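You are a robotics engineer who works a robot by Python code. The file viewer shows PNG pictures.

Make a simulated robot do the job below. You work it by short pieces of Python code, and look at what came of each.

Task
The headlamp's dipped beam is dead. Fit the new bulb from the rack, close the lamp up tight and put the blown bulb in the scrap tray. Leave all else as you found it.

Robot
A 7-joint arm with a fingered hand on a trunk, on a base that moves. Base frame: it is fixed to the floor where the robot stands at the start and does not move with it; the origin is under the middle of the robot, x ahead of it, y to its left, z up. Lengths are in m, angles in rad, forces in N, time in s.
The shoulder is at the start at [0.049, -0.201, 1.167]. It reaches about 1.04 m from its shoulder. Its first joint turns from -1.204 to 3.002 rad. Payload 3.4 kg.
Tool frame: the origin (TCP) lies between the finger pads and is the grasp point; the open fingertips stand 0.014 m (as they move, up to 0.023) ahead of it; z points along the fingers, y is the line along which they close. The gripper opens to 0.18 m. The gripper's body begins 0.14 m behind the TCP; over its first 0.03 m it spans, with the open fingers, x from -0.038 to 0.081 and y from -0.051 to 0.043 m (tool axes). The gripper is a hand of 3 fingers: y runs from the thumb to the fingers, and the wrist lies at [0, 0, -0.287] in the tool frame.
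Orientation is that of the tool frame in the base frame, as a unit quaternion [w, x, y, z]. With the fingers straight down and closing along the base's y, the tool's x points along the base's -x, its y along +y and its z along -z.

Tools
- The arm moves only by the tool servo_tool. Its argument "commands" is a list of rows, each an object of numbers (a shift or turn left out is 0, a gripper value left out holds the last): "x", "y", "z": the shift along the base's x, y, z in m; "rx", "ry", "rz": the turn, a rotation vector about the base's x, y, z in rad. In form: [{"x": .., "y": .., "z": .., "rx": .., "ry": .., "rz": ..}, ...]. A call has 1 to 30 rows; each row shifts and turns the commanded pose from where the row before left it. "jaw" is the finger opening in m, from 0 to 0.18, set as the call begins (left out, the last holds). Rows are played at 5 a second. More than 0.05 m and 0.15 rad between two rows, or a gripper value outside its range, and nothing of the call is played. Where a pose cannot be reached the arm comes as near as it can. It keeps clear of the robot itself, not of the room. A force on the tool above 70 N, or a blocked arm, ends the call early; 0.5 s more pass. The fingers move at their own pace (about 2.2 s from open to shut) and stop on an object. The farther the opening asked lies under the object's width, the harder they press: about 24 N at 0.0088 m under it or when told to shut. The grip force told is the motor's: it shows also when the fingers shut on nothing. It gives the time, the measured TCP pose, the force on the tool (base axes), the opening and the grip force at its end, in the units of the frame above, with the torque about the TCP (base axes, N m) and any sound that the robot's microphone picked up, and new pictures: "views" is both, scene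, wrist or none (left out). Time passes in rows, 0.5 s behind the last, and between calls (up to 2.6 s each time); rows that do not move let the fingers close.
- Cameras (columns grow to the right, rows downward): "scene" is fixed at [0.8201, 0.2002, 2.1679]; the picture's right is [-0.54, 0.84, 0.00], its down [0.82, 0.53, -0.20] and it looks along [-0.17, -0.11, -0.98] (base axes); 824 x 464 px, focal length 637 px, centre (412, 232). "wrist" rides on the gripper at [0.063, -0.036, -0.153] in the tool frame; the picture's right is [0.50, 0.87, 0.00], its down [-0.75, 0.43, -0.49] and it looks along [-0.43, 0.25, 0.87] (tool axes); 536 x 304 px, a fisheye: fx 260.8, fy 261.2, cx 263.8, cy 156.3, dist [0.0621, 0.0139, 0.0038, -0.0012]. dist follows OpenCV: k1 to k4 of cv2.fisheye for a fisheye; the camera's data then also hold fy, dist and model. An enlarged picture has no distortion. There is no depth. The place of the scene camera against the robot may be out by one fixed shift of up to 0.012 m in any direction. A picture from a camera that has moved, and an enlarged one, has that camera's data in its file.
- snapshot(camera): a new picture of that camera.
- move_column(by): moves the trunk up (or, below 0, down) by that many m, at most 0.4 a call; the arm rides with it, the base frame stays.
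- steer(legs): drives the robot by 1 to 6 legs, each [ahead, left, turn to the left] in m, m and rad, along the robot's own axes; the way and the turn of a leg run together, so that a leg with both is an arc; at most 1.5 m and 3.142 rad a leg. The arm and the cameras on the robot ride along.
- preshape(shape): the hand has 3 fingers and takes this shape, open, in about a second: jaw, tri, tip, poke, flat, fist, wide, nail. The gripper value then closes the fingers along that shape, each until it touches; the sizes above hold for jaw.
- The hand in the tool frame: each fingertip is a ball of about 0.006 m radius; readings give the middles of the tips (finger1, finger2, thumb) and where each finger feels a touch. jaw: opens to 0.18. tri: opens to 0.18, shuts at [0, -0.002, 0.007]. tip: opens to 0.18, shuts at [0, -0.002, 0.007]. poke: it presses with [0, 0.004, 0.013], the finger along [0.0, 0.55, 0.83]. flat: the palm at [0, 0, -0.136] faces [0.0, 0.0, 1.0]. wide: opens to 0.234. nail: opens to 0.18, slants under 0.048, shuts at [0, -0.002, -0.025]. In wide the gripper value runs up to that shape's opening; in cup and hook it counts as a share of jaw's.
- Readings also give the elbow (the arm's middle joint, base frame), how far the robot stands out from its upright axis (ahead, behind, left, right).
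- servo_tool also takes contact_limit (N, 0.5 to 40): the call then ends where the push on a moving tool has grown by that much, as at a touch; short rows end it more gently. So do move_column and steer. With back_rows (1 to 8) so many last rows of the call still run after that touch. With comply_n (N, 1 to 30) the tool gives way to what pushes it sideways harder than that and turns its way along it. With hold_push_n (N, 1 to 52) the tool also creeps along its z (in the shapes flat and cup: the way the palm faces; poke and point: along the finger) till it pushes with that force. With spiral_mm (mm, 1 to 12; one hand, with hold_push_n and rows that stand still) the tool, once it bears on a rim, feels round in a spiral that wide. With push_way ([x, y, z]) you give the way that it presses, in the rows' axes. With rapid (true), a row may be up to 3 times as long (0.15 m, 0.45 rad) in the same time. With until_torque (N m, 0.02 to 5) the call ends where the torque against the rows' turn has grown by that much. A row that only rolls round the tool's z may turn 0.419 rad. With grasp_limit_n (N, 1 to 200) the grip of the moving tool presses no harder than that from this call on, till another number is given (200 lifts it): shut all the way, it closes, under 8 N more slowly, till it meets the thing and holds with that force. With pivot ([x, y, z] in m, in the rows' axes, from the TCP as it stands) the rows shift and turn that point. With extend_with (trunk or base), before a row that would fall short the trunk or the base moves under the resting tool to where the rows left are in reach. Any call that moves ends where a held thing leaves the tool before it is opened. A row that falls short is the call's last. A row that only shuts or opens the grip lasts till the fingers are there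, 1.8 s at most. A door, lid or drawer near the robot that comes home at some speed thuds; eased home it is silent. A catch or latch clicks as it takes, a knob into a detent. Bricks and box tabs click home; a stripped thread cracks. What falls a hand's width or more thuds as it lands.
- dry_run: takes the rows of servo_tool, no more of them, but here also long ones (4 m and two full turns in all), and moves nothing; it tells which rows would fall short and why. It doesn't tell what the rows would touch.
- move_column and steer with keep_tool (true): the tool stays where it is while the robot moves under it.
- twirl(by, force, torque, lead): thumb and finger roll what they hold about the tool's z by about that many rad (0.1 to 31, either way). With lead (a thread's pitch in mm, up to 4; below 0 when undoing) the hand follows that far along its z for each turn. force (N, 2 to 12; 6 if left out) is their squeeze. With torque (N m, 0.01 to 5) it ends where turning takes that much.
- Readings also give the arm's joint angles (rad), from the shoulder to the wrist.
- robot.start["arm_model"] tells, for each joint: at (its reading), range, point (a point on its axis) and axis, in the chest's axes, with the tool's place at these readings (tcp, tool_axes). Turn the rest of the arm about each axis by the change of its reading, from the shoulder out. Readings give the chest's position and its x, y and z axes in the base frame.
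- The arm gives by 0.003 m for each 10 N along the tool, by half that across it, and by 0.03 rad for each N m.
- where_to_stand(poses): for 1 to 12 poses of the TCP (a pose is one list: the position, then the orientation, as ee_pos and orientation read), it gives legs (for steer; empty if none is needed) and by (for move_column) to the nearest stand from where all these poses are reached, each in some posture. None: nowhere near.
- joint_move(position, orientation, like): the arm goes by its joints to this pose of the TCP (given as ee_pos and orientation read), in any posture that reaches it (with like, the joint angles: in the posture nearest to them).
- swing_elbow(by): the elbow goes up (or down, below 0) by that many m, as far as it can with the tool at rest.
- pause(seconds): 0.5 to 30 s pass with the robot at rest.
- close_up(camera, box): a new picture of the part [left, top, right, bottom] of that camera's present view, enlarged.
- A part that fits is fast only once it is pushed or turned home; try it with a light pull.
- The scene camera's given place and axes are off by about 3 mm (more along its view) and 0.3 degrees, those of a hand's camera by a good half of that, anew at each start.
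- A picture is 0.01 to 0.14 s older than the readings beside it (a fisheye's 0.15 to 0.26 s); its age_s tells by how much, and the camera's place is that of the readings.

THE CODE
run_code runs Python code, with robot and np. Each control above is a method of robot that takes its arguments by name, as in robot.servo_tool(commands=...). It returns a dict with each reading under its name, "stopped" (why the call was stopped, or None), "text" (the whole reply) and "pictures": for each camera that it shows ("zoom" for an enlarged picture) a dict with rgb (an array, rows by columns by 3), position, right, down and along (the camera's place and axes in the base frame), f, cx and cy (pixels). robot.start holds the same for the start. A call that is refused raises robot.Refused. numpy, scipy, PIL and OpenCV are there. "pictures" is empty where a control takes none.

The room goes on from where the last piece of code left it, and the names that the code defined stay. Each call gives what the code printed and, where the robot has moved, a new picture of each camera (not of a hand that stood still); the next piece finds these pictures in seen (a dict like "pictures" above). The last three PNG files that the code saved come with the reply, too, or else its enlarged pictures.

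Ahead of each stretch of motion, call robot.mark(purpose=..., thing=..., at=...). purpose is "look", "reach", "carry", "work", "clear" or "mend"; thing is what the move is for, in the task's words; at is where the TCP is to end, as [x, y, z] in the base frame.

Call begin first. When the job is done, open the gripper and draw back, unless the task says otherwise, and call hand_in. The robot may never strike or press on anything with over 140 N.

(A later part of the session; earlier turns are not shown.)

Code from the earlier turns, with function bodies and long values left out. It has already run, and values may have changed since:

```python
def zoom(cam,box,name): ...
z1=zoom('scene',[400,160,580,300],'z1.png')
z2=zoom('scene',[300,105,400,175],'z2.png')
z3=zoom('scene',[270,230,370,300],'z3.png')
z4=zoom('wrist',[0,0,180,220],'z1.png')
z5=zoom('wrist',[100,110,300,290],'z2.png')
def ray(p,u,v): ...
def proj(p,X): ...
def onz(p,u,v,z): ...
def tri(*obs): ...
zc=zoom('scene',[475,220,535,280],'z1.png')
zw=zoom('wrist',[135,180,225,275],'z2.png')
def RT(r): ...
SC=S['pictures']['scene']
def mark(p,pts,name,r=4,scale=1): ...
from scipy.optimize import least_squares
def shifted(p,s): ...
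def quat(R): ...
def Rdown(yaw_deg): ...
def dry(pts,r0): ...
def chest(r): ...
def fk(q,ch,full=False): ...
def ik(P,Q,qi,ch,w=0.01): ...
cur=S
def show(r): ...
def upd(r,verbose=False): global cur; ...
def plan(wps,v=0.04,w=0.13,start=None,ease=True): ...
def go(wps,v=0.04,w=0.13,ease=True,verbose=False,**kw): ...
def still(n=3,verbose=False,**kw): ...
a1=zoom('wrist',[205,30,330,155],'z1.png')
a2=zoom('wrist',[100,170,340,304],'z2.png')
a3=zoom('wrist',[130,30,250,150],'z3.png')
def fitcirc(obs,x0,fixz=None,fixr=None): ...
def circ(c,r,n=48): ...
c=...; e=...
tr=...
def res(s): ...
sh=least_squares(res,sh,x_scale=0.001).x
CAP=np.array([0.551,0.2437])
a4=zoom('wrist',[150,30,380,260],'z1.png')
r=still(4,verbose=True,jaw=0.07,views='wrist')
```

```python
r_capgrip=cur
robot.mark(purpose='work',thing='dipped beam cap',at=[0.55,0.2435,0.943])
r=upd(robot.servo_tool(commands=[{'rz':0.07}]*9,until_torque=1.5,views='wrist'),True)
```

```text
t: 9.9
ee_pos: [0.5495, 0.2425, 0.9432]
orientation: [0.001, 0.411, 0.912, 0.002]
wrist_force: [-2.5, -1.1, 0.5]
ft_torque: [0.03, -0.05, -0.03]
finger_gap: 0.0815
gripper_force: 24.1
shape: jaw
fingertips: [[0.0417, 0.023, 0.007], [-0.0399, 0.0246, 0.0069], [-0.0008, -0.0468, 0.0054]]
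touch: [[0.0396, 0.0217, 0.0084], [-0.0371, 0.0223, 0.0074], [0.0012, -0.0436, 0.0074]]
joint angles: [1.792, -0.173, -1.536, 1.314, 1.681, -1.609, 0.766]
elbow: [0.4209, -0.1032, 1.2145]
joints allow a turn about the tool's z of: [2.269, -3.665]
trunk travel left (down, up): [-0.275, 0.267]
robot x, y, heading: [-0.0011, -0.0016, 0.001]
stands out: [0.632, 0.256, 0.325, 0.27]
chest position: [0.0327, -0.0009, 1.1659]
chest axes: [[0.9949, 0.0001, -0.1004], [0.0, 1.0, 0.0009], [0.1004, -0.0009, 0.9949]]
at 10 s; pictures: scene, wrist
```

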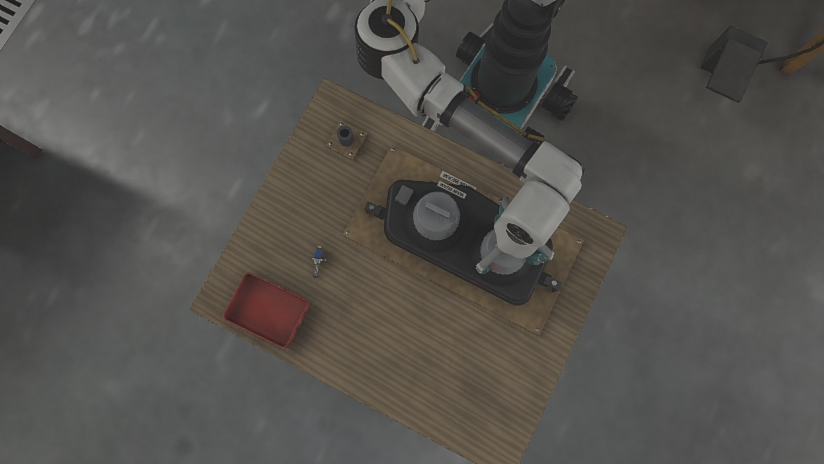

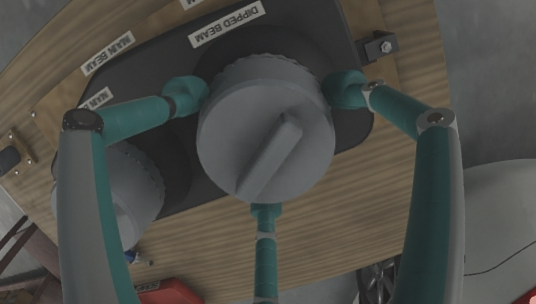

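```python
r=upd(robot.servo_tool(commands=[{'rz':0.07}]*12,until_torque=0.4,views='wrist'),True)
```

```text
t: 13.0
ee_pos: [0.5492, 0.2426, 0.9436]
orientation: [0.0, -0.002, 1.0, 0.005]
wrist_force: [-0.3, 0.0, 2.0]
ft_torque: [0.01, 0.01, -0.06]
finger_gap: 0.0812
gripper_force: 23.9
shape: jaw
fingertips: [[0.0408, 0.0245, 0.0077], [-0.0405, 0.0239, 0.007], [-0.0004, -0.0466, 0.0061]]
touch: [[0.0379, 0.0235, 0.0076], [-0.0393, 0.0224, 0.0071], [0.0012, -0.0434, 0.0074]]
joint angles: [1.775, -0.169, -1.52, 1.316, 1.663, -1.62, -0.082]
elbow: [0.4214, -0.1033, 1.2096]
joints allow a turn about the tool's z of: [3.142, -2.793]
trunk travel left (down, up): [-0.275, 0.267]
robot x, y, heading: [-0.0011, -0.0016, 0.001]
stands out: [0.626, 0.256, 0.29, 0.27]
chest position: [0.0326, -0.0014, 1.1685]
chest axes: [[0.9951, 0.0001, -0.0989], [0.0, 1.0, 0.0009], [0.0989, -0.0009, 0.9951]]
at 13 s; pictures: scene, wrist
```

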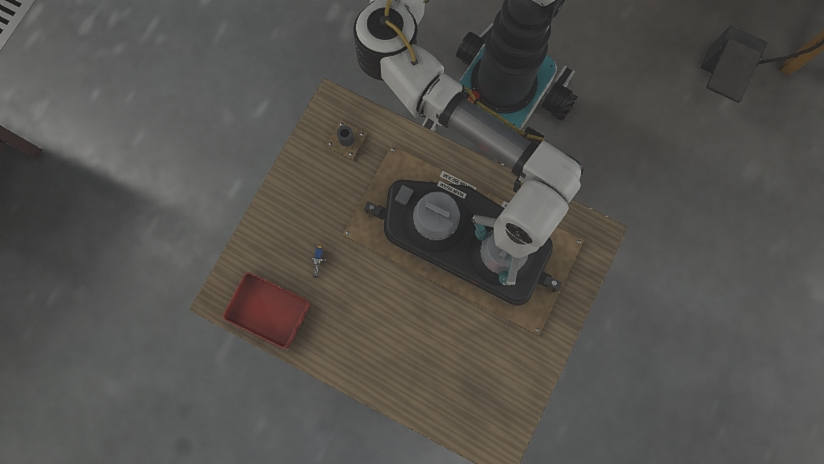

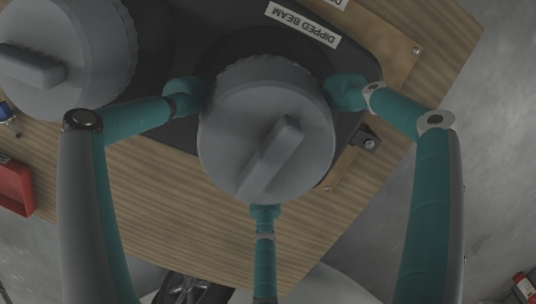

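```python
r=upd(robot.servo_tool(commands=[{'rz':0.12}]*6,hold_push_n=3,push_way=[0,0,1],views='wrist'),True)
```

```text
t: 14.9
ee_pos: [0.5519, 0.2431, 0.9444]
orientation: [-0.002, -0.353, 0.936, 0.004]
wrist_force: [-0.7, 0.0, -3.7]
ft_torque: [0.03, 0.04, -0.06]
finger_gap: 0.081
gripper_force: 24.2
shape: jaw
fingertips: [[0.0408, 0.0245, 0.0077], [-0.0405, 0.0239, 0.007], [-0.0004, -0.0466, 0.0061]]
touch: [[0.0383, 0.0228, 0.0081], [-0.0391, 0.0225, 0.0084], [0.0014, -0.0432, 0.0067]]
joint angles: [1.747, -0.173, -1.484, 1.309, 1.632, -1.655, -0.803]
elbow: [0.4216, -0.1027, 1.2013]
joints allow a turn about the tool's z of: [3.84, -2.094]
trunk travel left (down, up): [-0.275, 0.267]
robot x, y, heading: [-0.0011, -0.0016, 0.001]
stands out: [0.615, 0.256, 0.323, 0.27]
chest position: [0.0347, -0.001, 1.1689]
chest axes: [[0.995, 0.0, -0.0997], [0.0, 1.0, 0.0005], [0.0997, -0.0005, 0.995]]
at 15 s; pictures: scene, wrist
```

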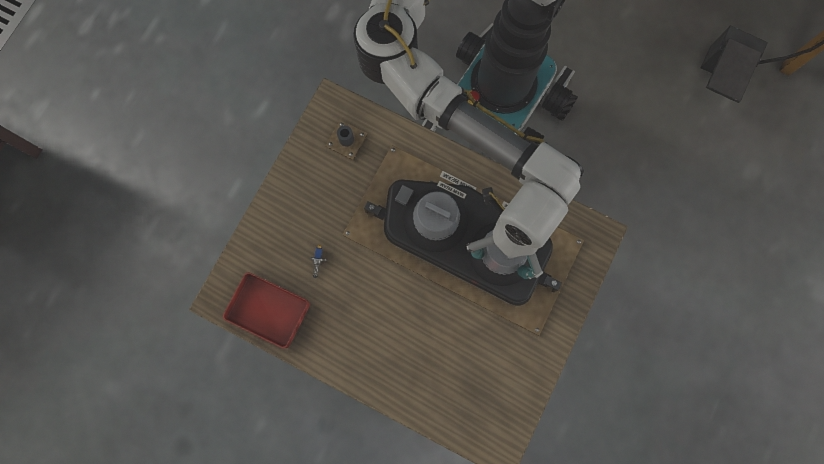

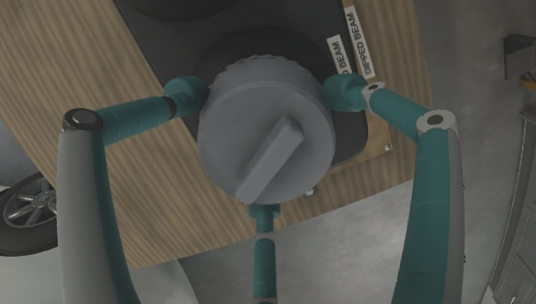

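```python
for i in range(2):
    zb4=cur['ee_pos'][2]
    r=upd(robot.servo_tool(commands=[{'rz':0.14}]*7,hold_push_n=3,push_way=[0,0,1]))
    print(r['joint angles'])
    if r['stopped'] or r['ee_pos'][2]-zb4>0.004: break
```

```text
t 16.9 pos [0.5498 0.2441 0.9452] zaxis [-0.0113 -0.0007 -0.9999] yaw_y -172.6 F [-0.7, 1.8, -2.0] T [0.0, -0.01, -0.08] gap 0.0809 grip 24.1 stopped None
    touch: [[0.0384, 0.0228, 0.007], [-0.0392, 0.0218, 0.0079], [0.0004, -0.043, 0.0075]]
[1.719, -0.187, -1.447, 1.29, 1.597, -1.696, -1.787]
t 19.0 pos [0.5507 0.2447 0.9468] zaxis [-0.0077 -0.0064 -1.    ] yaw_y -116.3 F [-1.9, 1.2, -2.8] T [-0.04, 0.01, -0.08] gap 0.0809 grip 23.8 stopped None
    touch: [[0.0373, 0.0231, 0.0075], [-0.039, 0.0213, 0.0082], [0.0009, -0.0433, 0.0064]]
[1.702, -0.192, -1.422, 1.29, 1.567, -1.723, -2.766]
at 19 s; pictures: scene, wrist
```

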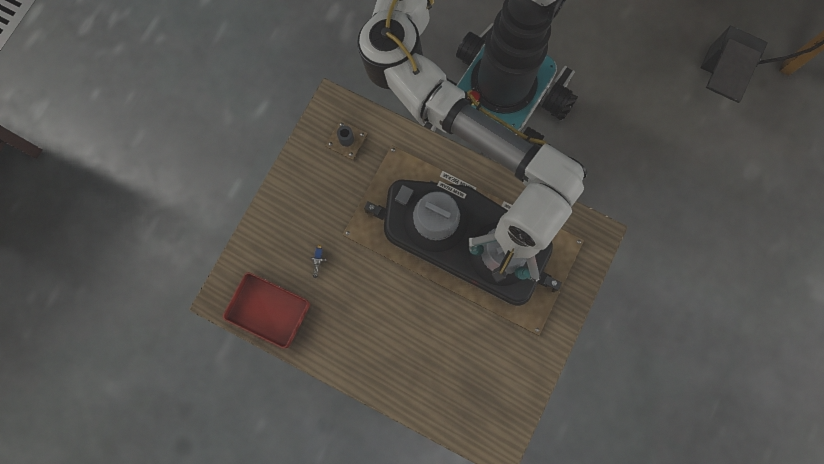

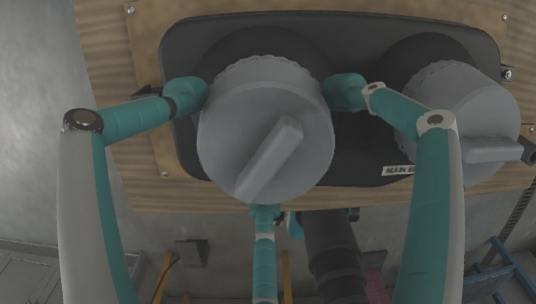

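```python
def yaw_of(r):
    R,p=RT(r);return np.degrees(np.arctan2(R[1,1],R[0,1]))
def roll_rows(ang,step=0.4):
    n=int(np.ceil(abs(ang)/step))+1
    wt=np.ones(n);wt[0]=wt[-1]=0.5
    return [{'rz':float(ang*x/wt.sum())} for x in wt]
stroke1=(-116.3+360)-6.0
rows=[{'x':0.0}]*2+roll_rows(-np.radians(270))
print(robot.dry_run(commands=rows)['text'])
r=upd(robot.servo_tool(commands=rows,jaw=0.102,views='wrist'));print(r['joint angles'])
r=still(3,jaw=0.07,views='wrist',verbose=True)
```

```text
every row is in reach
fingertips at the last pose, as now bent (base frame): [[0.591, 0.269, 0.941], [0.555, 0.196, 0.941], [0.51, 0.263, 0.941]]
t 23.5 pos [0.5513 0.2432 0.9464] zaxis [ 0.0004 -0.0045 -1.    ] yaw_y -26.6 F [0.0, -0.4, 0.1] T [0.03, 0.02, 0.01] gap 0.1026 grip 0.0 stopped None
[1.7, -0.187, -1.422, 1.302, 1.562, -1.721, 1.953]
t: 24.9
ee_pos: [0.5505, 0.2432, 0.9471]
orientation: [0.002, 0.849, 0.528, 0.0]
wrist_force: [-2.4, 1.1, 0.4]
mean force: [-1.05, 0.41, 0.01]
ft_torque: [-0.01, -0.06, 0.03]
finger_gap: 0.0804
gripper_force: 23.8
shape: jaw
fingertips: [[0.041, 0.0243, 0.0074], [-0.0403, 0.0243, 0.007], [-0.0002, -0.0468, 0.0054]]
touch: [[0.038, 0.0226, 0.0072], [-0.0381, 0.0224, 0.0076], [0.0009, -0.0434, 0.0063]]
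joint angles: [1.7, -0.187, -1.424, 1.306, 1.56, -1.721, 1.953]
elbow: [0.4198, -0.0989, 1.1857]
joints allow a turn about the tool's z of: [1.047, -4.887]
trunk travel left (down, up): [-0.275, 0.267]
robot x, y, heading: [-0.0011, -0.0016, 0.001]
stands out: [0.623, 0.256, 0.343, 0.27]
chest position: [0.0333, 0.0002, 1.1685]
chest axes: [[0.9951, 0.0001, -0.0985], [0.0, 1.0, 0.0004], [0.0985, -0.0003, 0.9951]]
at 25 s; pictures: scene, wrist
```

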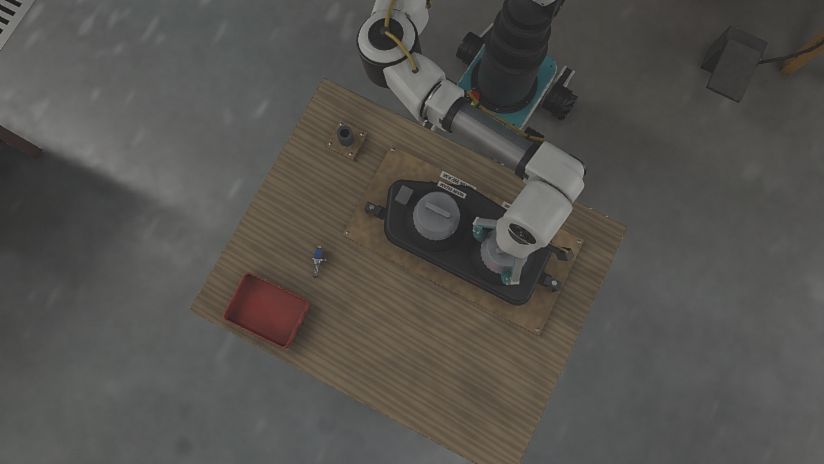

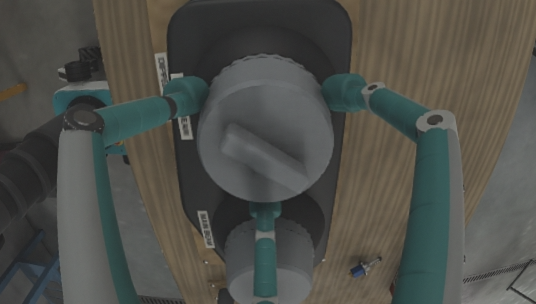

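```python
yaw_g2=yaw_of(cur);W3=cur['pictures']['wrist']
for i in range(4):
    zb4=cur['ee_pos'][2]
    r=upd(robot.servo_tool(commands=[{'rz':0.19}]*6,hold_push_n=3,push_way=[0,0,1]))
    print(r['joint angles'])
    if r['stopped'] or r['ee_pos'][2]-zb4>0.0035: break
```

```text
t 26.8 pos [0.551  0.2445 0.9486] zaxis [ 0.0071  0.001  -1.    ] yaw_y 38.7 F [-1.8, -0.8, -2.5] T [0.0, -0.01, -0.09] gap 0.0802 grip 23.9 stopped None
    touch: [[0.0379, 0.0231, 0.0071], [-0.0385, 0.0206, 0.0071], [0.001, -0.0433, 0.0064]]
[1.684, -0.183, -1.403, 1.318, 1.536, -1.733, 0.822]
t 28.7 pos [0.551  0.2431 0.9507] zaxis [-0.0034  0.0117 -0.9999] yaw_y 104.0 F [0.6, -0.4, -0.4] T [-0.04, 0.04, 0.0] gap 0.0804 grip 24.2 stopped None
    touch: [[0.0385, 0.0228, 0.0064], [-0.038, 0.0223, 0.0067], [0.0013, -0.0432, 0.0066]]
[1.674, -0.183, -1.382, 1.314, 1.529, -1.744, -0.323]
t 30.6 pos [0.5505 0.2431 0.9574] zaxis [-0.0095  0.0051 -0.9999] yaw_y 169.5 F [0.4, 0.8, -0.2] T [-0.01, 0.0, 0.0] gap 0.0805 grip 24.0 stopped None
    touch: [[0.0385, 0.0229, 0.0073], [-0.0376, 0.0218, 0.0068], [0.0012, -0.0432, 0.0068]]
[1.674, -0.19, -1.365, 1.299, 1.527, -1.765, -1.471]
at 31 s; pictures: scene, wrist
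```

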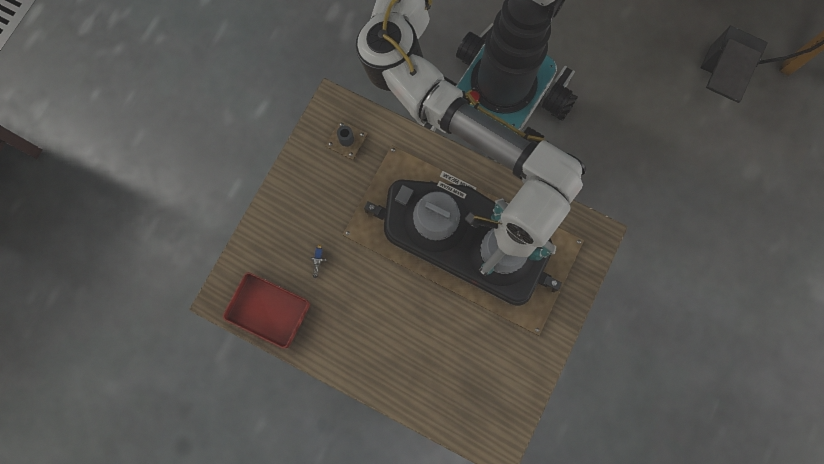

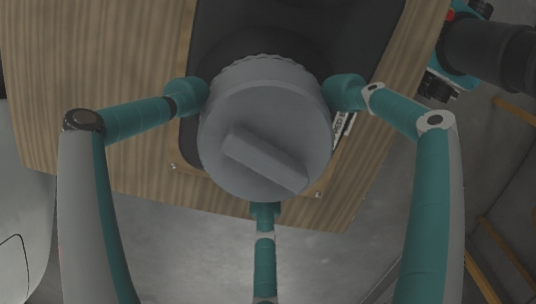

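```python
SCs=shifted(SC,sh);z1s=shifted(z1,sh)
print('housing far edge',onz(z1s,230,352,0.87),onz(z1s,400,437,0.87),onz(z1s,90,278,0.87))
print('plate far edge',onz(SCs,346,235,0.805),onz(SCs,539,330,0.805))
def oncyl(p,u,v,c,r):
    o,d=ray(p,u,v);oc=o[:2]-c[:2];a=d[:2]@d[:2];b=2*oc@d[:2];cc=oc@oc-r*r
    t=(-b-np.sqrt(b*b-4*a*cc))/(2*a);return o+t*d
print('knurl bottom',oncyl(zw,280,28,CAP,0.046),'knurl top',oncyl(zw,270,63,CAP,0.044))
print(fitcirc([(zw,[(280,28),(160,65),(400,65),(470,150)]),(shifted(zc,sh),[(221,240),(290,380),(420,422),(500,385)])],[0.55,0.24,0.91,0.046]))
Y=yaw_of(cur)
wps=[((0.5505,0.2431,1.02),Rdown(Y)),((0.68,0.2,1.02),Rdown(Y)),((0.735,0.115,0.95),Rdown(Y)),((0.735,0.115,0.83),Rdown(Y))]
print(robot.dry_run(commands=plan(wps))['text'])
wps=[((0.5505,0.2431,1.02),Rdown(Y)),((0.66,0.19,1.02),Rdown(Y)),((0.735,0.08,0.95),Rdown(Y)),((0.735,0.08,0.83),Rdown(Y))]
print(robot.dry_run(commands=plan(wps))['text'])
```

```text
housing far edge [0.6466 0.1416 0.87  ] [0.6348 0.2581 0.87  ] [0.6543 0.0427 0.87  ]
plate far edge [ 0.6838 -0.0625  0.805 ] [0.6337 0.3968 0.805 ]
knurl bottom [0.5115 0.2202 0.9101] knurl top [0.5128 0.2218 0.9217]
(array([0.5535, 0.242 , 0.9084, 0.0459]), array([ 0.26,  0.7 , -0.21, -0.4 , -0.81, -0.38,  1.21, -0.37]))
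would fall short: row 7 (row 7: joint 2 at its end (1 is at the shoulder); short by 0.024 m and 0.0 rad; another posture of the arm reaches the last pose; with extend_with the robot looks for a place from which the rows are in reach)
fingertips at the last pose, as now bent (base frame): [[0.704, 0.079, 0.822], [0.719, 0.159, 0.822], [0.781, 0.107, 0.823]]
every row is in reach
fingertips at the last pose, as now bent (base frame): [[0.704, 0.044, 0.822], [0.719, 0.124, 0.822], [0.781, 0.072, 0.823]]
at 31 s; pictures: scene, wrist
```

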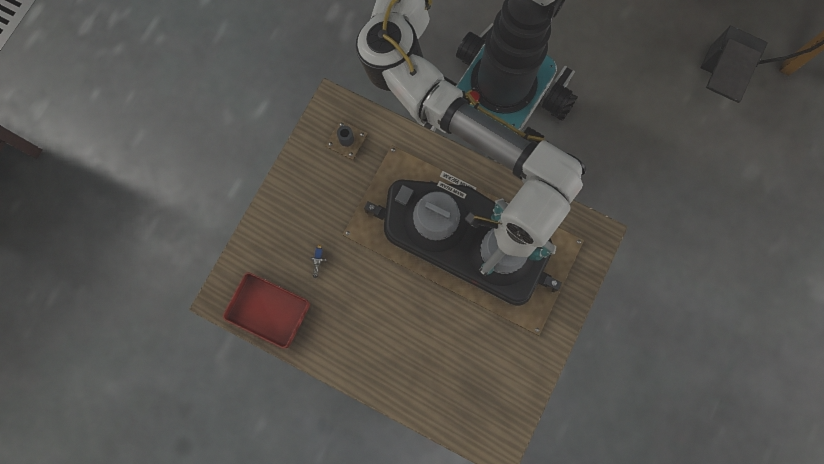

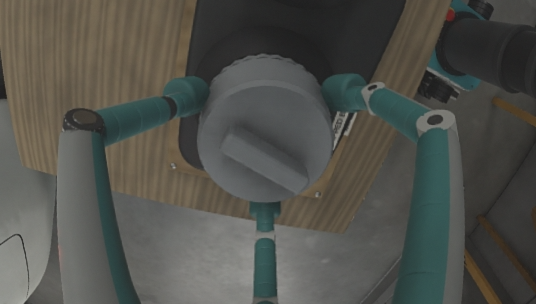

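```python
Y=170.
CAPT=np.array([0.737,0.078])
robot.mark(purpose='carry',thing='dipped beam cap',at=[CAPT[0],CAPT[1],0.834])
wps=[((0.5505,0.2431,1.005),Rdown(Y)),((0.66,0.195,1.025),Rdown(Y)),((CAPT[0],CAPT[1],0.95),Rdown(Y)),((CAPT[0],CAPT[1],0.85),Rdown(Y))]
r=go(wps,v=0.035,views='both')
W4=r['pictures']['wrist']
if not r['stopped']:
    r=upd(robot.servo_tool(commands=[{'z':-0.003}]*10,contact_limit=3,views='both'),True)
```

```text
t 35.0 pos [0.7388 0.0781 0.8495] zaxis [ 0.0069 -0.002  -1.    ] yaw_y 169.9 F [0.8, 0.0, 0.0] T [-0.04, -0.03, -0.02] gap 0.0804 grip 23.9 stopped None
    touch: [[0.0364, 0.0226, 0.0064], [-0.0375, 0.0211, 0.007], [0.0008, -0.0436, 0.0065]]
t: 37.1
ee_pos: [0.7373, 0.0767, 0.833]
orientation: [-0.001, -0.642, 0.766, -0.001]
wrist_force: [-0.7, 1.6, 1.6]
ft_torque: [0.01, 0.03, -0.04]
finger_gap: 0.0804
gripper_force: 24.3
shape: jaw
fingertips: [[0.0398, 0.0237, 0.007], [-0.0397, 0.0241, 0.0064], [-0.0002, -0.0468, 0.0054]]
touch: [[0.0378, 0.0229, 0.0065], [-0.0387, 0.0218, 0.0067], [0.0006, -0.0426, 0.007]]
joint angles: [1.58, -0.117, -1.522, 0.742, 1.463, -1.545, -2.108]
elbow: [0.4248, -0.1231, 1.137]
joints allow a turn about the tool's z of: [5.236, -0.873]
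trunk travel left (down, up): [-0.274, 0.268]
robot x, y, heading: [-0.0012, -0.0016, 0.001]
stands out: [0.823, 0.256, 0.239, 0.268]
chest position: [0.0347, -0.0019, 1.1681]
chest axes: [[0.9949, 0.0002, -0.1008], [0.0, 1.0, 0.0014], [0.1008, -0.0014, 0.9949]]
stopped in row 8: the force on the tool changed by as much as was asked; the commanded pose now lies on the row's line, as far along as the tool got
at 37 s; pictures: scene, wrist
```

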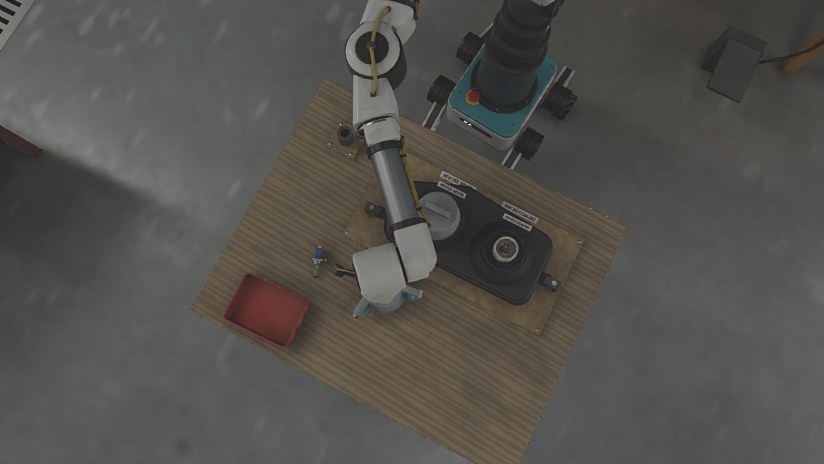

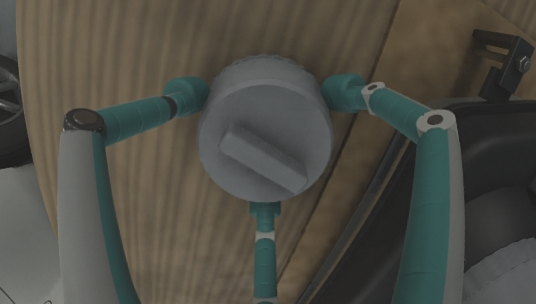

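```python
r_capdown=cur
b1=shifted(zoom('scene',[470,215,540,285],'z1.png'),sh)
b2=shifted(zoom('scene',[488,232,523,267],'z2.png'),sh)
b3=shifted(zoom('scene',[298,240,338,280],'z3.png'),sh)
```

```text
z1.png (464, 824, 3) {'position': array([0.8201, 0.2002, 2.1679]), 'right': array([-0.5394,  0.8421,  0.    ]), 'down': array([ 0.8248,  0.5283, -0.2016]), 'along': array([-0.1698, -0.1088, -0.9795]), 'f': 4225.1, 'cx': -204.5, 'cy': 112.7, 'age_s': 0.117}
z2.png (464, 824, 3) {'position': array([0.8201, 0.2002, 2.1679]), 'right': array([-0.5394,  0.8421,  0.    ]), 'down': array([ 0.8248,  0.5283, -0.2016]), 'along': array([-0.1698, -0.1088, -0.9795]), 'f': 8450.3, 'cx': -827.5, 'cy': -0.0, 'age_s': 0.117}
z3.png (464, 824, 3) {'position': array([0.8201, 0.2002, 2.1679]), 'right': array([-0.5394,  0.8421,  0.    ]), 'down': array([ 0.8248,  0.5283, -0.2016]), 'along': array([-0.1698, -0.1088, -0.9795]), 'f': 7394.0, 'cx': 1502.4, 'cy': -92.8, 'age_s': 0.117}
at 37 s; pictures: z1.png, z2.png, z3.png
```

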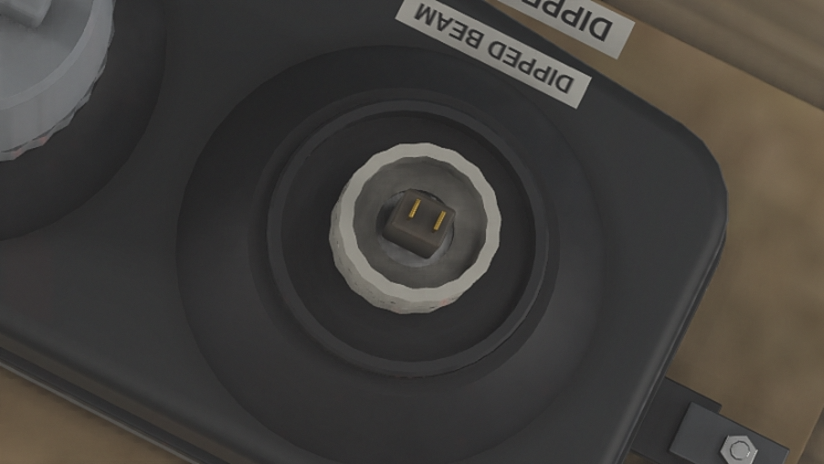

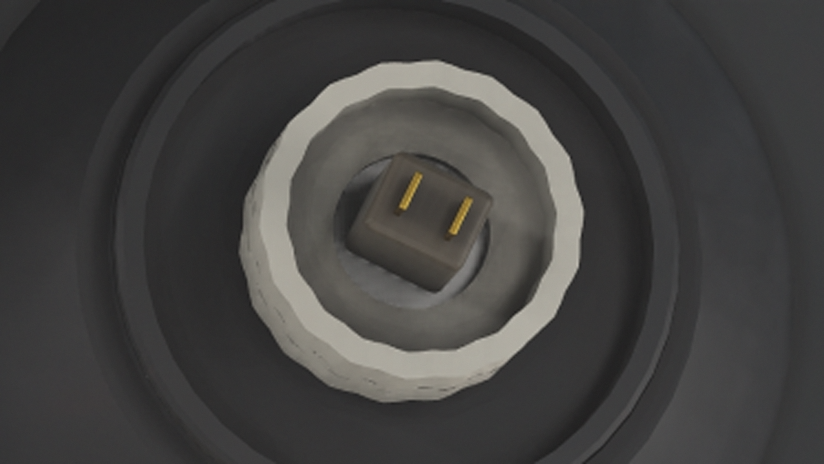

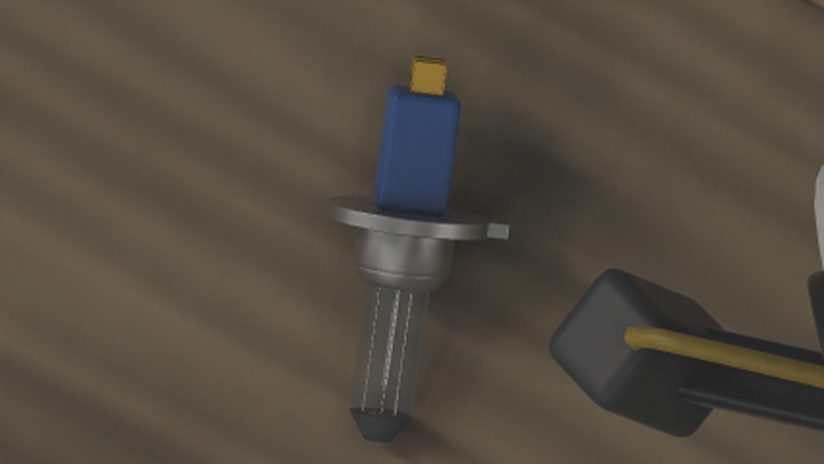

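```python
robot.mark(purpose='clear',thing='dipped beam cap',at=[0.70,0.12,0.985])
rows=[{'x':0.0}]*2+plan([((CAPT[0],CAPT[1],0.90),Rdown(170)),((0.70,0.12,0.985),Rdown(155))],v=0.04)
r=upd(robot.servo_tool(commands=rows,jaw=0.10,views='both'))
W5=r['pictures']['wrist']
u,v=proj(W5,[0.551,0.2437,0.92]);print(u,v)
c1=zoom('wrist',[int(u-45),int(max(0,v-45)),int(u+45),int(min(304,v+45))],'z1.png')
```

```text
t 40.4 pos [0.6994 0.1202 0.9849] zaxis [ 0.0044  0.0005 -1.    ] yaw_y 155.1 F [0.3, 0.2, 0.0] T [0.01, 0.02, 0.01] gap 0.0993 grip 0.1 stopped None
377.84141680894595 217.66903984426062
z1.png (536, 536, 3) {'position': array([0.7057, 0.047 , 1.1398]), 'right': array([-0.9961, -0.0881, -0.0045]), 'down': array([-0.0788,  0.866 ,  0.4937]), 'along': array([-0.0396,  0.4922, -0.8696]), 'f': 1215.4, 'cx': -324.3, 'cy': -56.0, 'age_s': 0.173}
at 40 s; pictures: scene, wrist, z1.png
```

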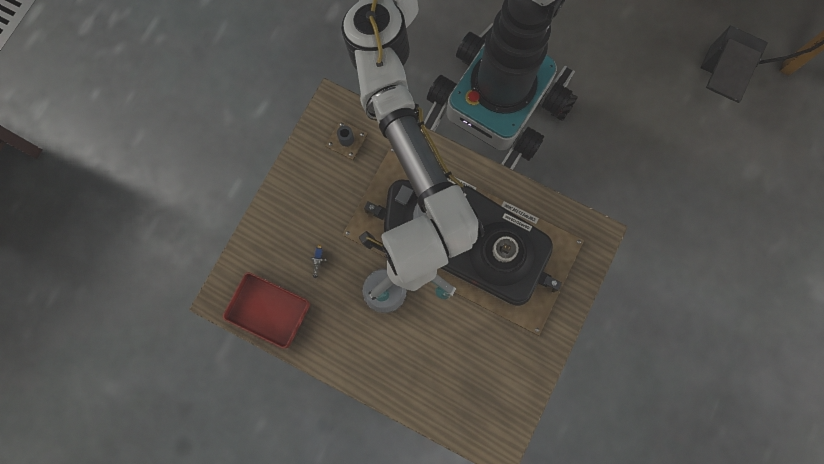

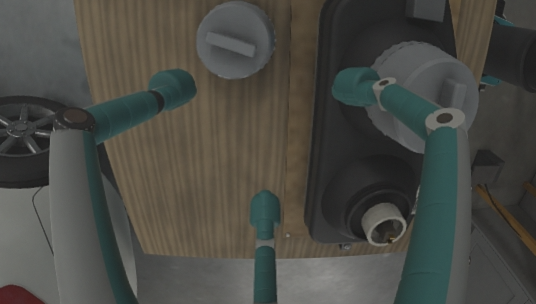

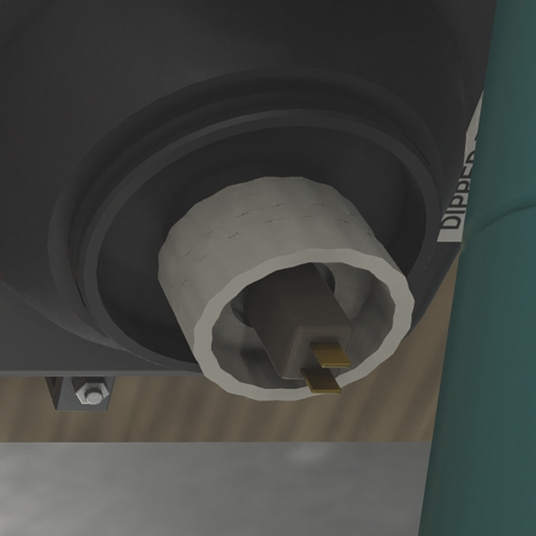

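```python
print('ring top outer',fitcirc([(c1,[(195,335),(310,249),(414,300),(285,401),(230,282),(380,259)]),(b2,[(261,215),(420,60),(584,225),(420,375),(305,105),(535,335)])],[0.55,0.24,0.94,0.024]))
print('ring top inner',fitcirc([(c1,[(212,335),(310,263),(396,305),(285,388)]),(b2,[(288,218),(420,88),(555,220),(420,351)])],[0.55,0.24,0.94,0.02]))
print('neck outer',fitcirc([(c1,[(79,275),(300,110),(441,225),(150,160)]),(b1,[(267,238),(549,238),(410,101),(410,376)])],[0.55,0.24,0.92,0.04]))
print('neck inner',fitcirc([(c1,[(97,275),(300,126),(426,220)]),(b1,[(281,238),(536,238),(410,112),(410,362)])],[0.55,0.24,0.92,0.04]))
print('pins',tri((c1,335,365),(b2,411,191)),tri((c1,326,391),(b2,461,215)))
print('ring bottom',oncyl(c1,250,181,CAP,0.0235),oncyl(c1,280,251,CAP,0.0235))
```

```text
ring top outer (array([0.5506, 0.2432, 0.9457, 0.0239]), array([-2.1 ,  0.64,  1.9 , -0.51, -1.01,  1.34,  0.8 , -2.44, -0.67,  1.91, -0.92,  1.07]))
ring top inner (array([0.5513, 0.2425, 0.9462, 0.0197]), array([-2.11,  0.34,  2.38, -0.63,  0.08, -2.38,  0.04,  2.27]))
neck outer (array([0.5521, 0.2425, 0.9239, 0.0422]), array([-2.28,  1.71,  1.61, -0.56,  0.14,  0.12, -2.71,  1.98]))
neck inner (array([0.5517, 0.2425, 0.9237, 0.0383]), array([-2.33,  1.02,  1.81,  0.03,  0.  , -2.52,  2.  ]))
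pins (array([0.5519, 0.2388, 0.9598]), array([0.0021, 0.0021])) (array([0.5509, 0.2468, 0.9597]), array([0.0021, 0.0021]))
ring bottom [0.5579 0.2212 0.9217] [0.5601 0.222  0.9438]
at 40 s; pictures: none, as the robot has not moved
```

```python
AXL=np.array([0.5505,0.2435])
robot.mark(purpose='reach',thing='bulb retaining ring',at=[AXL[0],AXL[1],0.944])
wps=[((0.63,0.19,1.01),Rdown(60)),((AXL[0],AXL[1],0.985),Rdown(-45))]
rows=plan(wps,w=0.145);print(len(rows),robot.dry_run(commands=rows)['text'])
r=go(wps,w=0.145,jaw=0.066,views='wrist');print(r['joint angles'],r['fingertips'])
W6=r['pictures']['wrist']
u,v=proj(W6,[0.551,0.2437,0.94]);print(u,v)
c2=zoom('wrist',[int(u-70),int(max(0,v-70)),int(u+70),int(min(304,v+70))],'z1.png')
mark(c2,circ([AXL[0],AXL[1],0.9457],0.0239)+circ([AXL[0],AXL[1],0.924],0.042),'z2.png',r=2)
```

```text
27 every row is in reach
fingertips at the last pose, as now bent (base frame): [[0.606, 0.259, 0.977], [0.537, 0.189, 0.977], [0.511, 0.285, 0.977]]
t 46.9 pos [0.5497 0.2441 0.9852] zaxis [ 0.0037  0.0015 -1.    ] yaw_y -44.8 F [0.8, -0.3, 0.4] T [0.01, 0.04, -0.01] gap 0.0661 grip 0.0 stopped None
[1.794, -0.192, -1.419, 1.279, 1.644, -1.728, 2.269] [[0.0343, 0.0184, 0.0066], [-0.0334, 0.0203, 0.0075], [0.0005, -0.0405, 0.0076]]
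264.42982496446496 112.3199409228283
z1.png (536, 536, 3) {'position': array([0.5682, 0.3134, 1.14  ]), 'right': array([ 0.9667, -0.2562,  0.0036]), 'down': array([-0.2249, -0.8419,  0.4905]), 'along': array([-0.1227, -0.475 , -0.8715]), 'f': 927.2, 'cx': 266.9, 'cy': 439.6, 'age_s': 0.175}
at 47 s; pictures: scene, wrist, z1.png, z2.png
```

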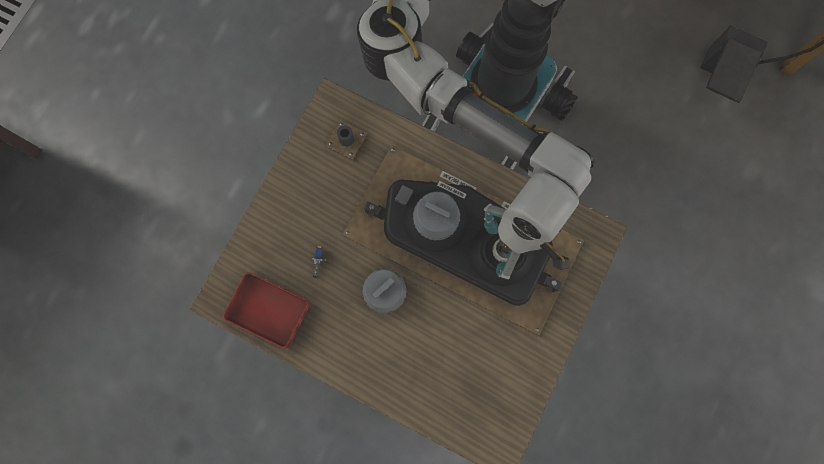

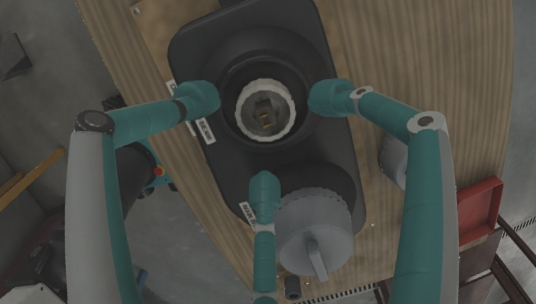

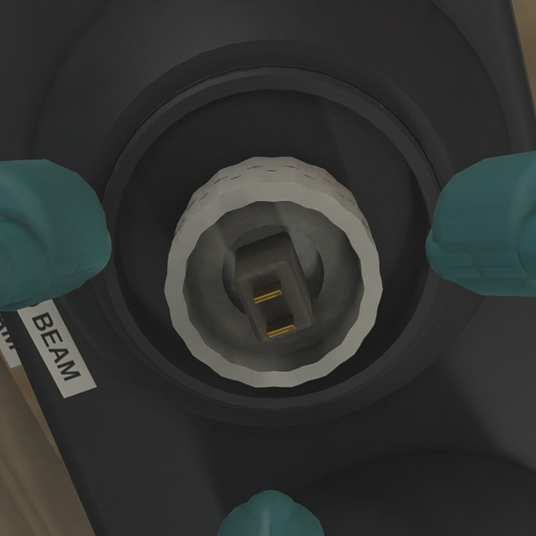

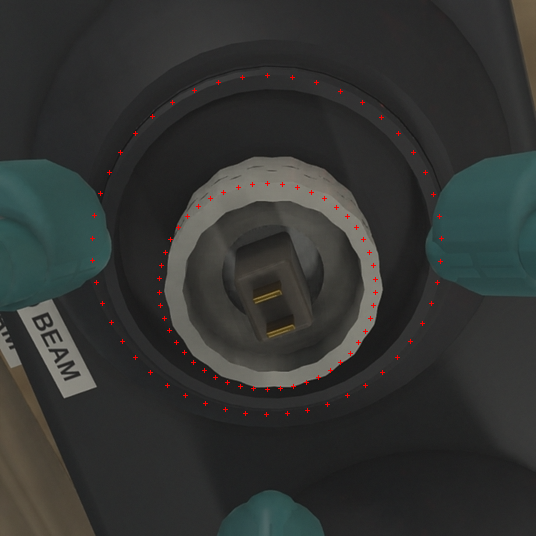

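```python
r=go([((0.551,0.2433,0.944),Rdown(-45))],v=0.012,contact_limit=6,views='wrist')
W7=r['pictures']['wrist']
c3=zoom('wrist',[195,70,335,210],'z1.png')
if not r['stopped']:
    r=still(3,jaw=0.035,views='wrist',verbose=True)
```

```text
t 49.4 pos [0.5523 0.243  0.9441] zaxis [-0.0066 -0.0049 -1.    ] yaw_y -44.8 F [0.4, -0.6, 0.7] T [-0.03, 0.03, -0.03] gap 0.0661 grip 0.0 stopped None
z1.png (536, 536, 3) {'position': array([0.5712, 0.3121, 1.0984]), 'right': array([ 0.9668, -0.2556, -0.0034]), 'down': array([-0.2203, -0.8395,  0.4967]), 'along': array([-0.1298, -0.4795, -0.8679]), 'f': 949.4, 'cx': 263.1, 'cy': 332.2, 'age_s': 0.167}
t: 50.7
ee_pos: [0.5519, 0.2432, 0.9424]
orientation: [0.001, 0.923, 0.385, -0.003]
wrist_force: [-2.4, 1.5, 0.0]
mean force: [-1.29, 0.5, 0.03]
ft_torque: [-0.01, -0.03, 0.01]
finger_gap: 0.0452
gripper_force: 23.7
shape: jaw
fingertips: [[0.0213, 0.0132, 0.0059], [-0.0224, 0.0134, 0.0066], [-0.0007, -0.0259, 0.0056]]
touch: [[0.0196, 0.0106, 0.006], [-0.02, 0.0117, 0.0063], [-0.0006, -0.023, 0.0061]]
joint angles: [1.733, -0.187, -1.473, 1.292, 1.611, -1.676, 2.264]
elbow: [0.4216, -0.0986, 1.196]
joints allow a turn about the tool's z of: [0.698, -5.236]
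trunk travel left (down, up): [-0.274, 0.268]
robot x, y, heading: [-0.0011, -0.0016, 0.001]
stands out: [0.625, 0.256, 0.342, 0.27]
chest position: [0.033, -0.0012, 1.1682]
chest axes: [[0.9951, 0.0001, -0.0989], [0.0, 1.0, 0.0003], [0.0989, -0.0003, 0.9951]]
at 51 s; pictures: scene, wrist, z1.png
```

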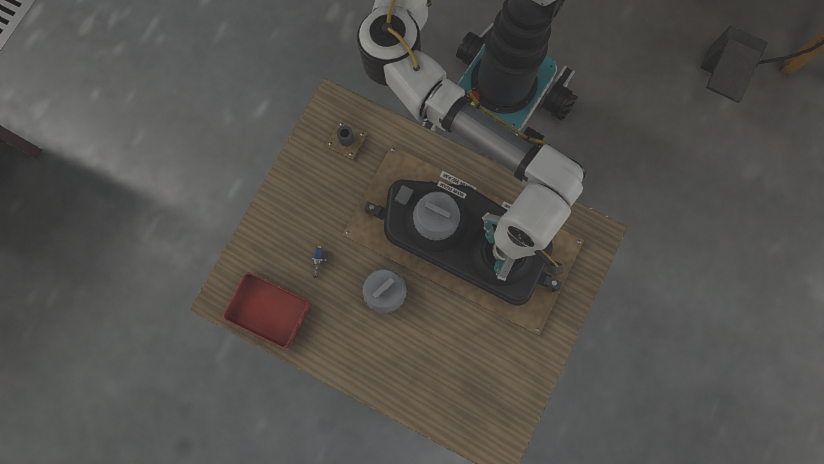

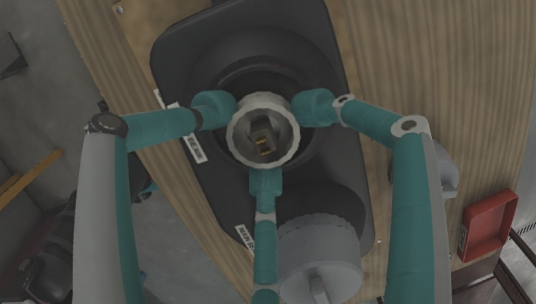

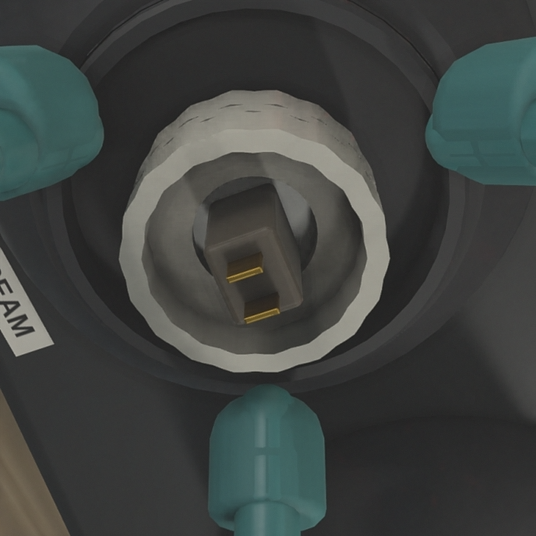

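```python
r_ringgrip=cur
d0=zoom('wrist',[205,75,325,195],'z1.png')
robot.mark(purpose='work',thing='bulb retaining ring',at=[0.551,0.2433,0.944])
r=upd(robot.servo_tool(commands=[{'rz':0.07}]*7,until_torque=0.8,views='wrist'),True)
d1=zoom('wrist',[205,75,325,195],'z2.png')
```

```text
z1.png (536, 536, 3) {'position': array([0.5695, 0.3127, 1.0966]), 'right': array([ 0.967 , -0.2547, -0.0032]), 'down': array([-0.2194, -0.8395,  0.4969]), 'along': array([-0.1293, -0.4798, -0.8678]), 'f': 1117.3, 'cx': 262.3, 'cy': 364.4, 'age_s': 0.157}
t: 52.7
ee_pos: [0.5524, 0.2452, 0.9423]
orientation: [0.002, 0.804, 0.595, -0.003]
wrist_force: [-3.6, 0.3, -0.9]
ft_torque: [-0.07, -0.04, -0.04]
finger_gap: 0.0452
gripper_force: 24.1
shape: jaw
fingertips: [[0.0213, 0.0132, 0.0059], [-0.0232, 0.0131, 0.006], [0.0001, -0.0265, 0.0061]]
touch: [[0.0188, 0.0109, 0.0055], [-0.02, 0.0114, 0.0059], [-0.0004, -0.0245, 0.0058]]
joint angles: [1.719, -0.192, -1.457, 1.286, 1.592, -1.691, 1.78]
elbow: [0.418, -0.0939, 1.1921]
joints allow a turn about the tool's z of: [1.222, -4.712]
trunk travel left (down, up): [-0.274, 0.268]
robot x, y, heading: [-0.0011, -0.0016, 0.001]
stands out: [0.611, 0.256, 0.342, 0.27]
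chest position: [0.0327, -0.0013, 1.1682]
chest axes: [[0.9951, 0.0, -0.0985], [0.0, 1.0, 0.0003], [0.0985, -0.0003, 0.9951]]
z2.png (536, 536, 3) {'position': array([0.5368, 0.314 , 1.0969]), 'right': array([ 0.9745,  0.2241, -0.0049]), 'down': array([ 0.1968, -0.8447,  0.4976]), 'along': array([ 0.1075, -0.486 , -0.8673]), 'f': 1117.3, 'cx': 262.3, 'cy': 364.4, 'age_s': 0.187}
at 53 s; pictures: scene, wrist, z1.png, z2.png
```

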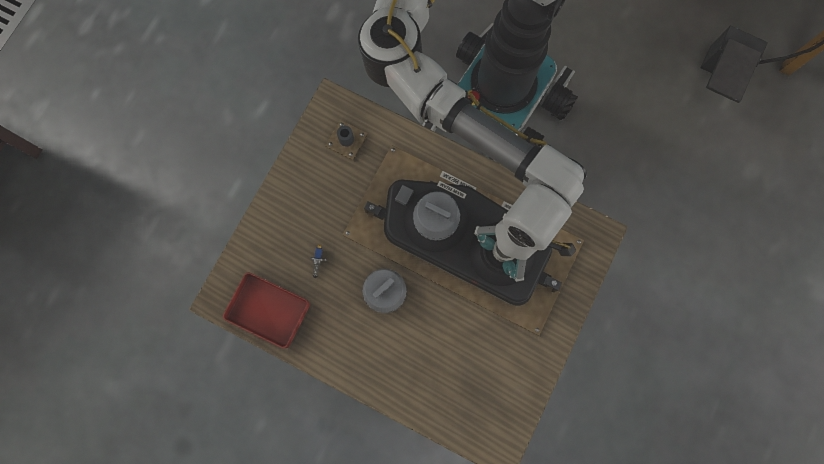

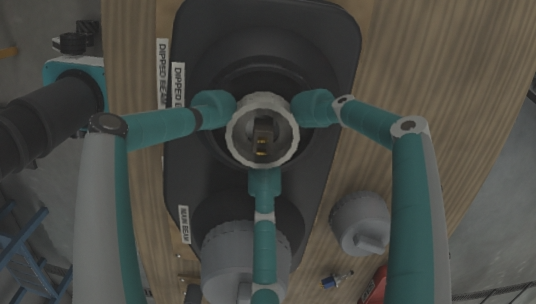

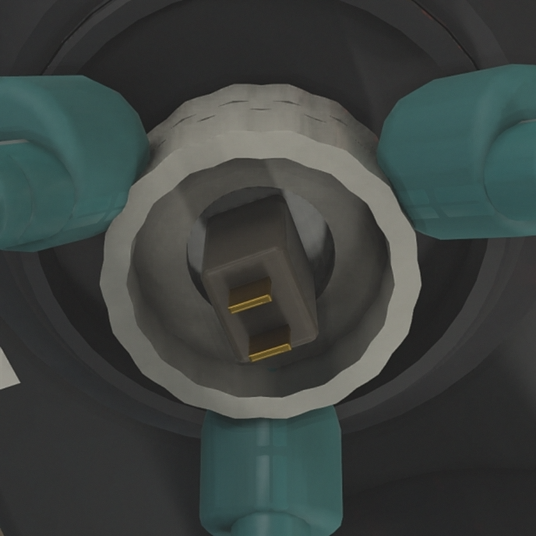

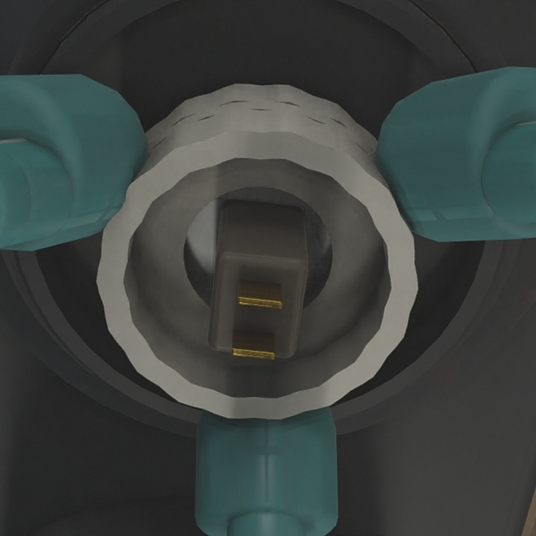

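```python
for i in range(5):
    zb4=cur['ee_pos'][2]
    rows=[{'rz':0.15} for k in range(6)]
    if i==0: rows[0]['x']=-0.0006;rows[1]['x']=-0.0006
    r=upd(robot.servo_tool(commands=rows,hold_push_n=3,push_way=[0,0,1],until_torque=0.4))
    print(r['joint angles'])
    if r['stopped'] or r['ee_pos'][2]-zb4>0.003 or (i>0 and r['wrist_force'][2]>-1.0): break
```

```text
t 54.6 pos [0.5516 0.2444 0.9429] zaxis [ 0.0026 -0.0036 -1.    ] yaw_y 34.7 F [-3.1, 0.4, -2.3] T [0.09, 0.01, -0.02] gap 0.0451 grip 23.3 stopped None
    touch: [[0.0197, 0.0109, 0.006], [-0.0204, 0.0125, 0.0059], [0.0002, -0.0239, 0.0057]]
[1.702, -0.187, -1.435, 1.306, 1.564, -1.71, 0.89]
t 56.5 pos [0.5501 0.245  0.9433] zaxis [-0.0001 -0.004  -1.    ] yaw_y 86.3 F [-5.1, 0.6, -3.1] T [0.06, 0.0, -0.09] gap 0.0453 grip 23.8 stopped None
    touch: [[0.0192, 0.0116, 0.0056], [-0.0201, 0.0117, 0.0057], [-0.0003, -0.0244, 0.0065]]
[1.688, -0.19, -1.415, 1.306, 1.545, -1.726, -0.01]
t 58.6 pos [0.55   0.2433 0.9443] zaxis [-0.0037 -0.0016 -1.    ] yaw_y 137.6 F [-6.7, -0.3, -2.4] T [0.07, 0.01, -0.04] gap 0.0445 grip 23.5 stopped None
    touch: [[0.0186, 0.0111, 0.0055], [-0.0202, 0.0118, 0.006], [-0.0006, -0.0251, 0.0057]]
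[1.676, -0.187, -1.401, 1.309, 1.534, -1.737, -0.909]
t 60.4 pos [0.5501 0.2427 0.9452] zaxis [-0.0035  0.0082 -1.    ] yaw_y -171.1 F [-5.3, -2.9, -0.8] T [0.0, 0.02, -0.05] gap 0.0437 grip 24.0 stopped None
    touch: [[0.0188, 0.0126, 0.0055], [-0.0201, 0.0118, 0.0058], [0.0004, -0.0242, 0.0056]]
[1.667, -0.183, -1.389, 1.311, 1.525, -1.74, -1.806]
at 60 s; pictures: scene, wrist
```

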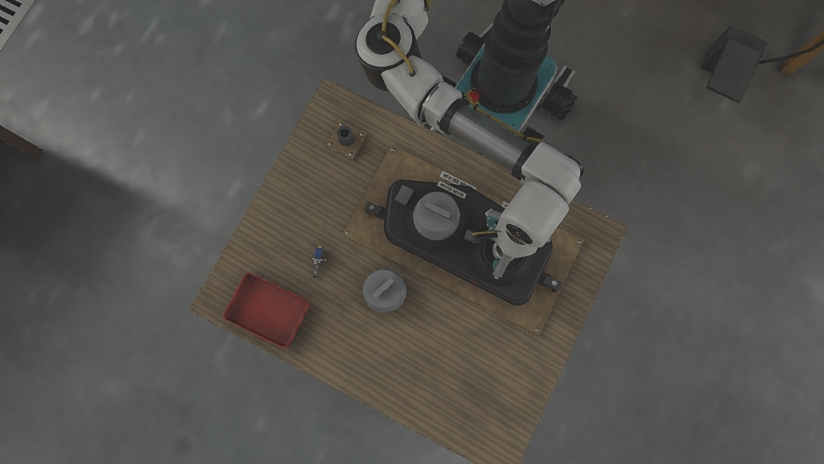

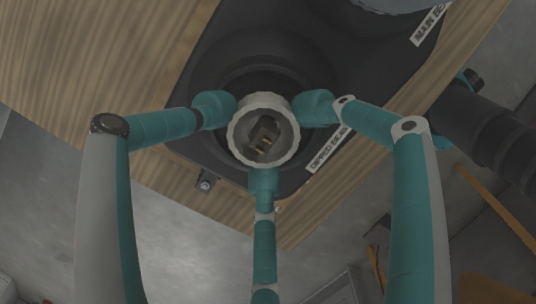

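```python
rows=[{'rz':0.148} for k in range(7)]
for k in range(2): rows[k]['x']=-0.0006;rows[k]['y']=-0.0002
r=upd(robot.servo_tool(commands=rows,hold_push_n=3,push_way=[0,0,1],until_torque=0.4,views='wrist'),True)
d2=zoom('wrist',[205,75,325,195],'z2.png')
```

```text
t: 62.5
ee_pos: [0.5505, 0.2425, 0.9457]
orientation: [0.0, 0.982, -0.188, -0.003]
wrist_force: [0.9, -2.3, -2.7]
ft_torque: [-0.02, -0.01, 0.0]
finger_gap: 0.0439
gripper_force: 23.6
shape: jaw
fingertips: [[0.0208, 0.0123, 0.0056], [-0.0235, 0.0131, 0.0064], [-0.0003, -0.027, 0.0056]]
touch: [[0.0188, 0.0111, 0.0058], [-0.02, 0.0114, 0.0055], [0.0, -0.0243, 0.0057]]
joint angles: [1.663, -0.187, -1.382, 1.311, 1.518, -1.752, -2.843]
elbow: [0.4226, -0.1003, 1.1716]
joints allow a turn about the tool's z of: [5.934, 0.0]
trunk travel left (down, up): [-0.274, 0.268]
robot x, y, heading: [-0.0011, -0.0016, 0.001]
stands out: [0.65, 0.256, 0.317, 0.271]
chest position: [0.0355, -0.0007, 1.1688]
chest axes: [[0.995, 0.0, -0.1002], [0.0001, 1.0, 0.0006], [0.1002, -0.0006, 0.995]]
z2.png (536, 536, 3) {'position': array([0.6238, 0.2508, 1.0988]), 'right': array([ 0.1457, -0.9894, -0.0046]), 'down': array([-0.8587, -0.1287,  0.4962]), 'along': array([-0.4915, -0.0683, -0.8682]), 'f': 1117.3, 'cx': 262.3, 'cy': 364.4, 'age_s': 0.185}
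at 63 s; pictures: scene, wrist, z2.png
```

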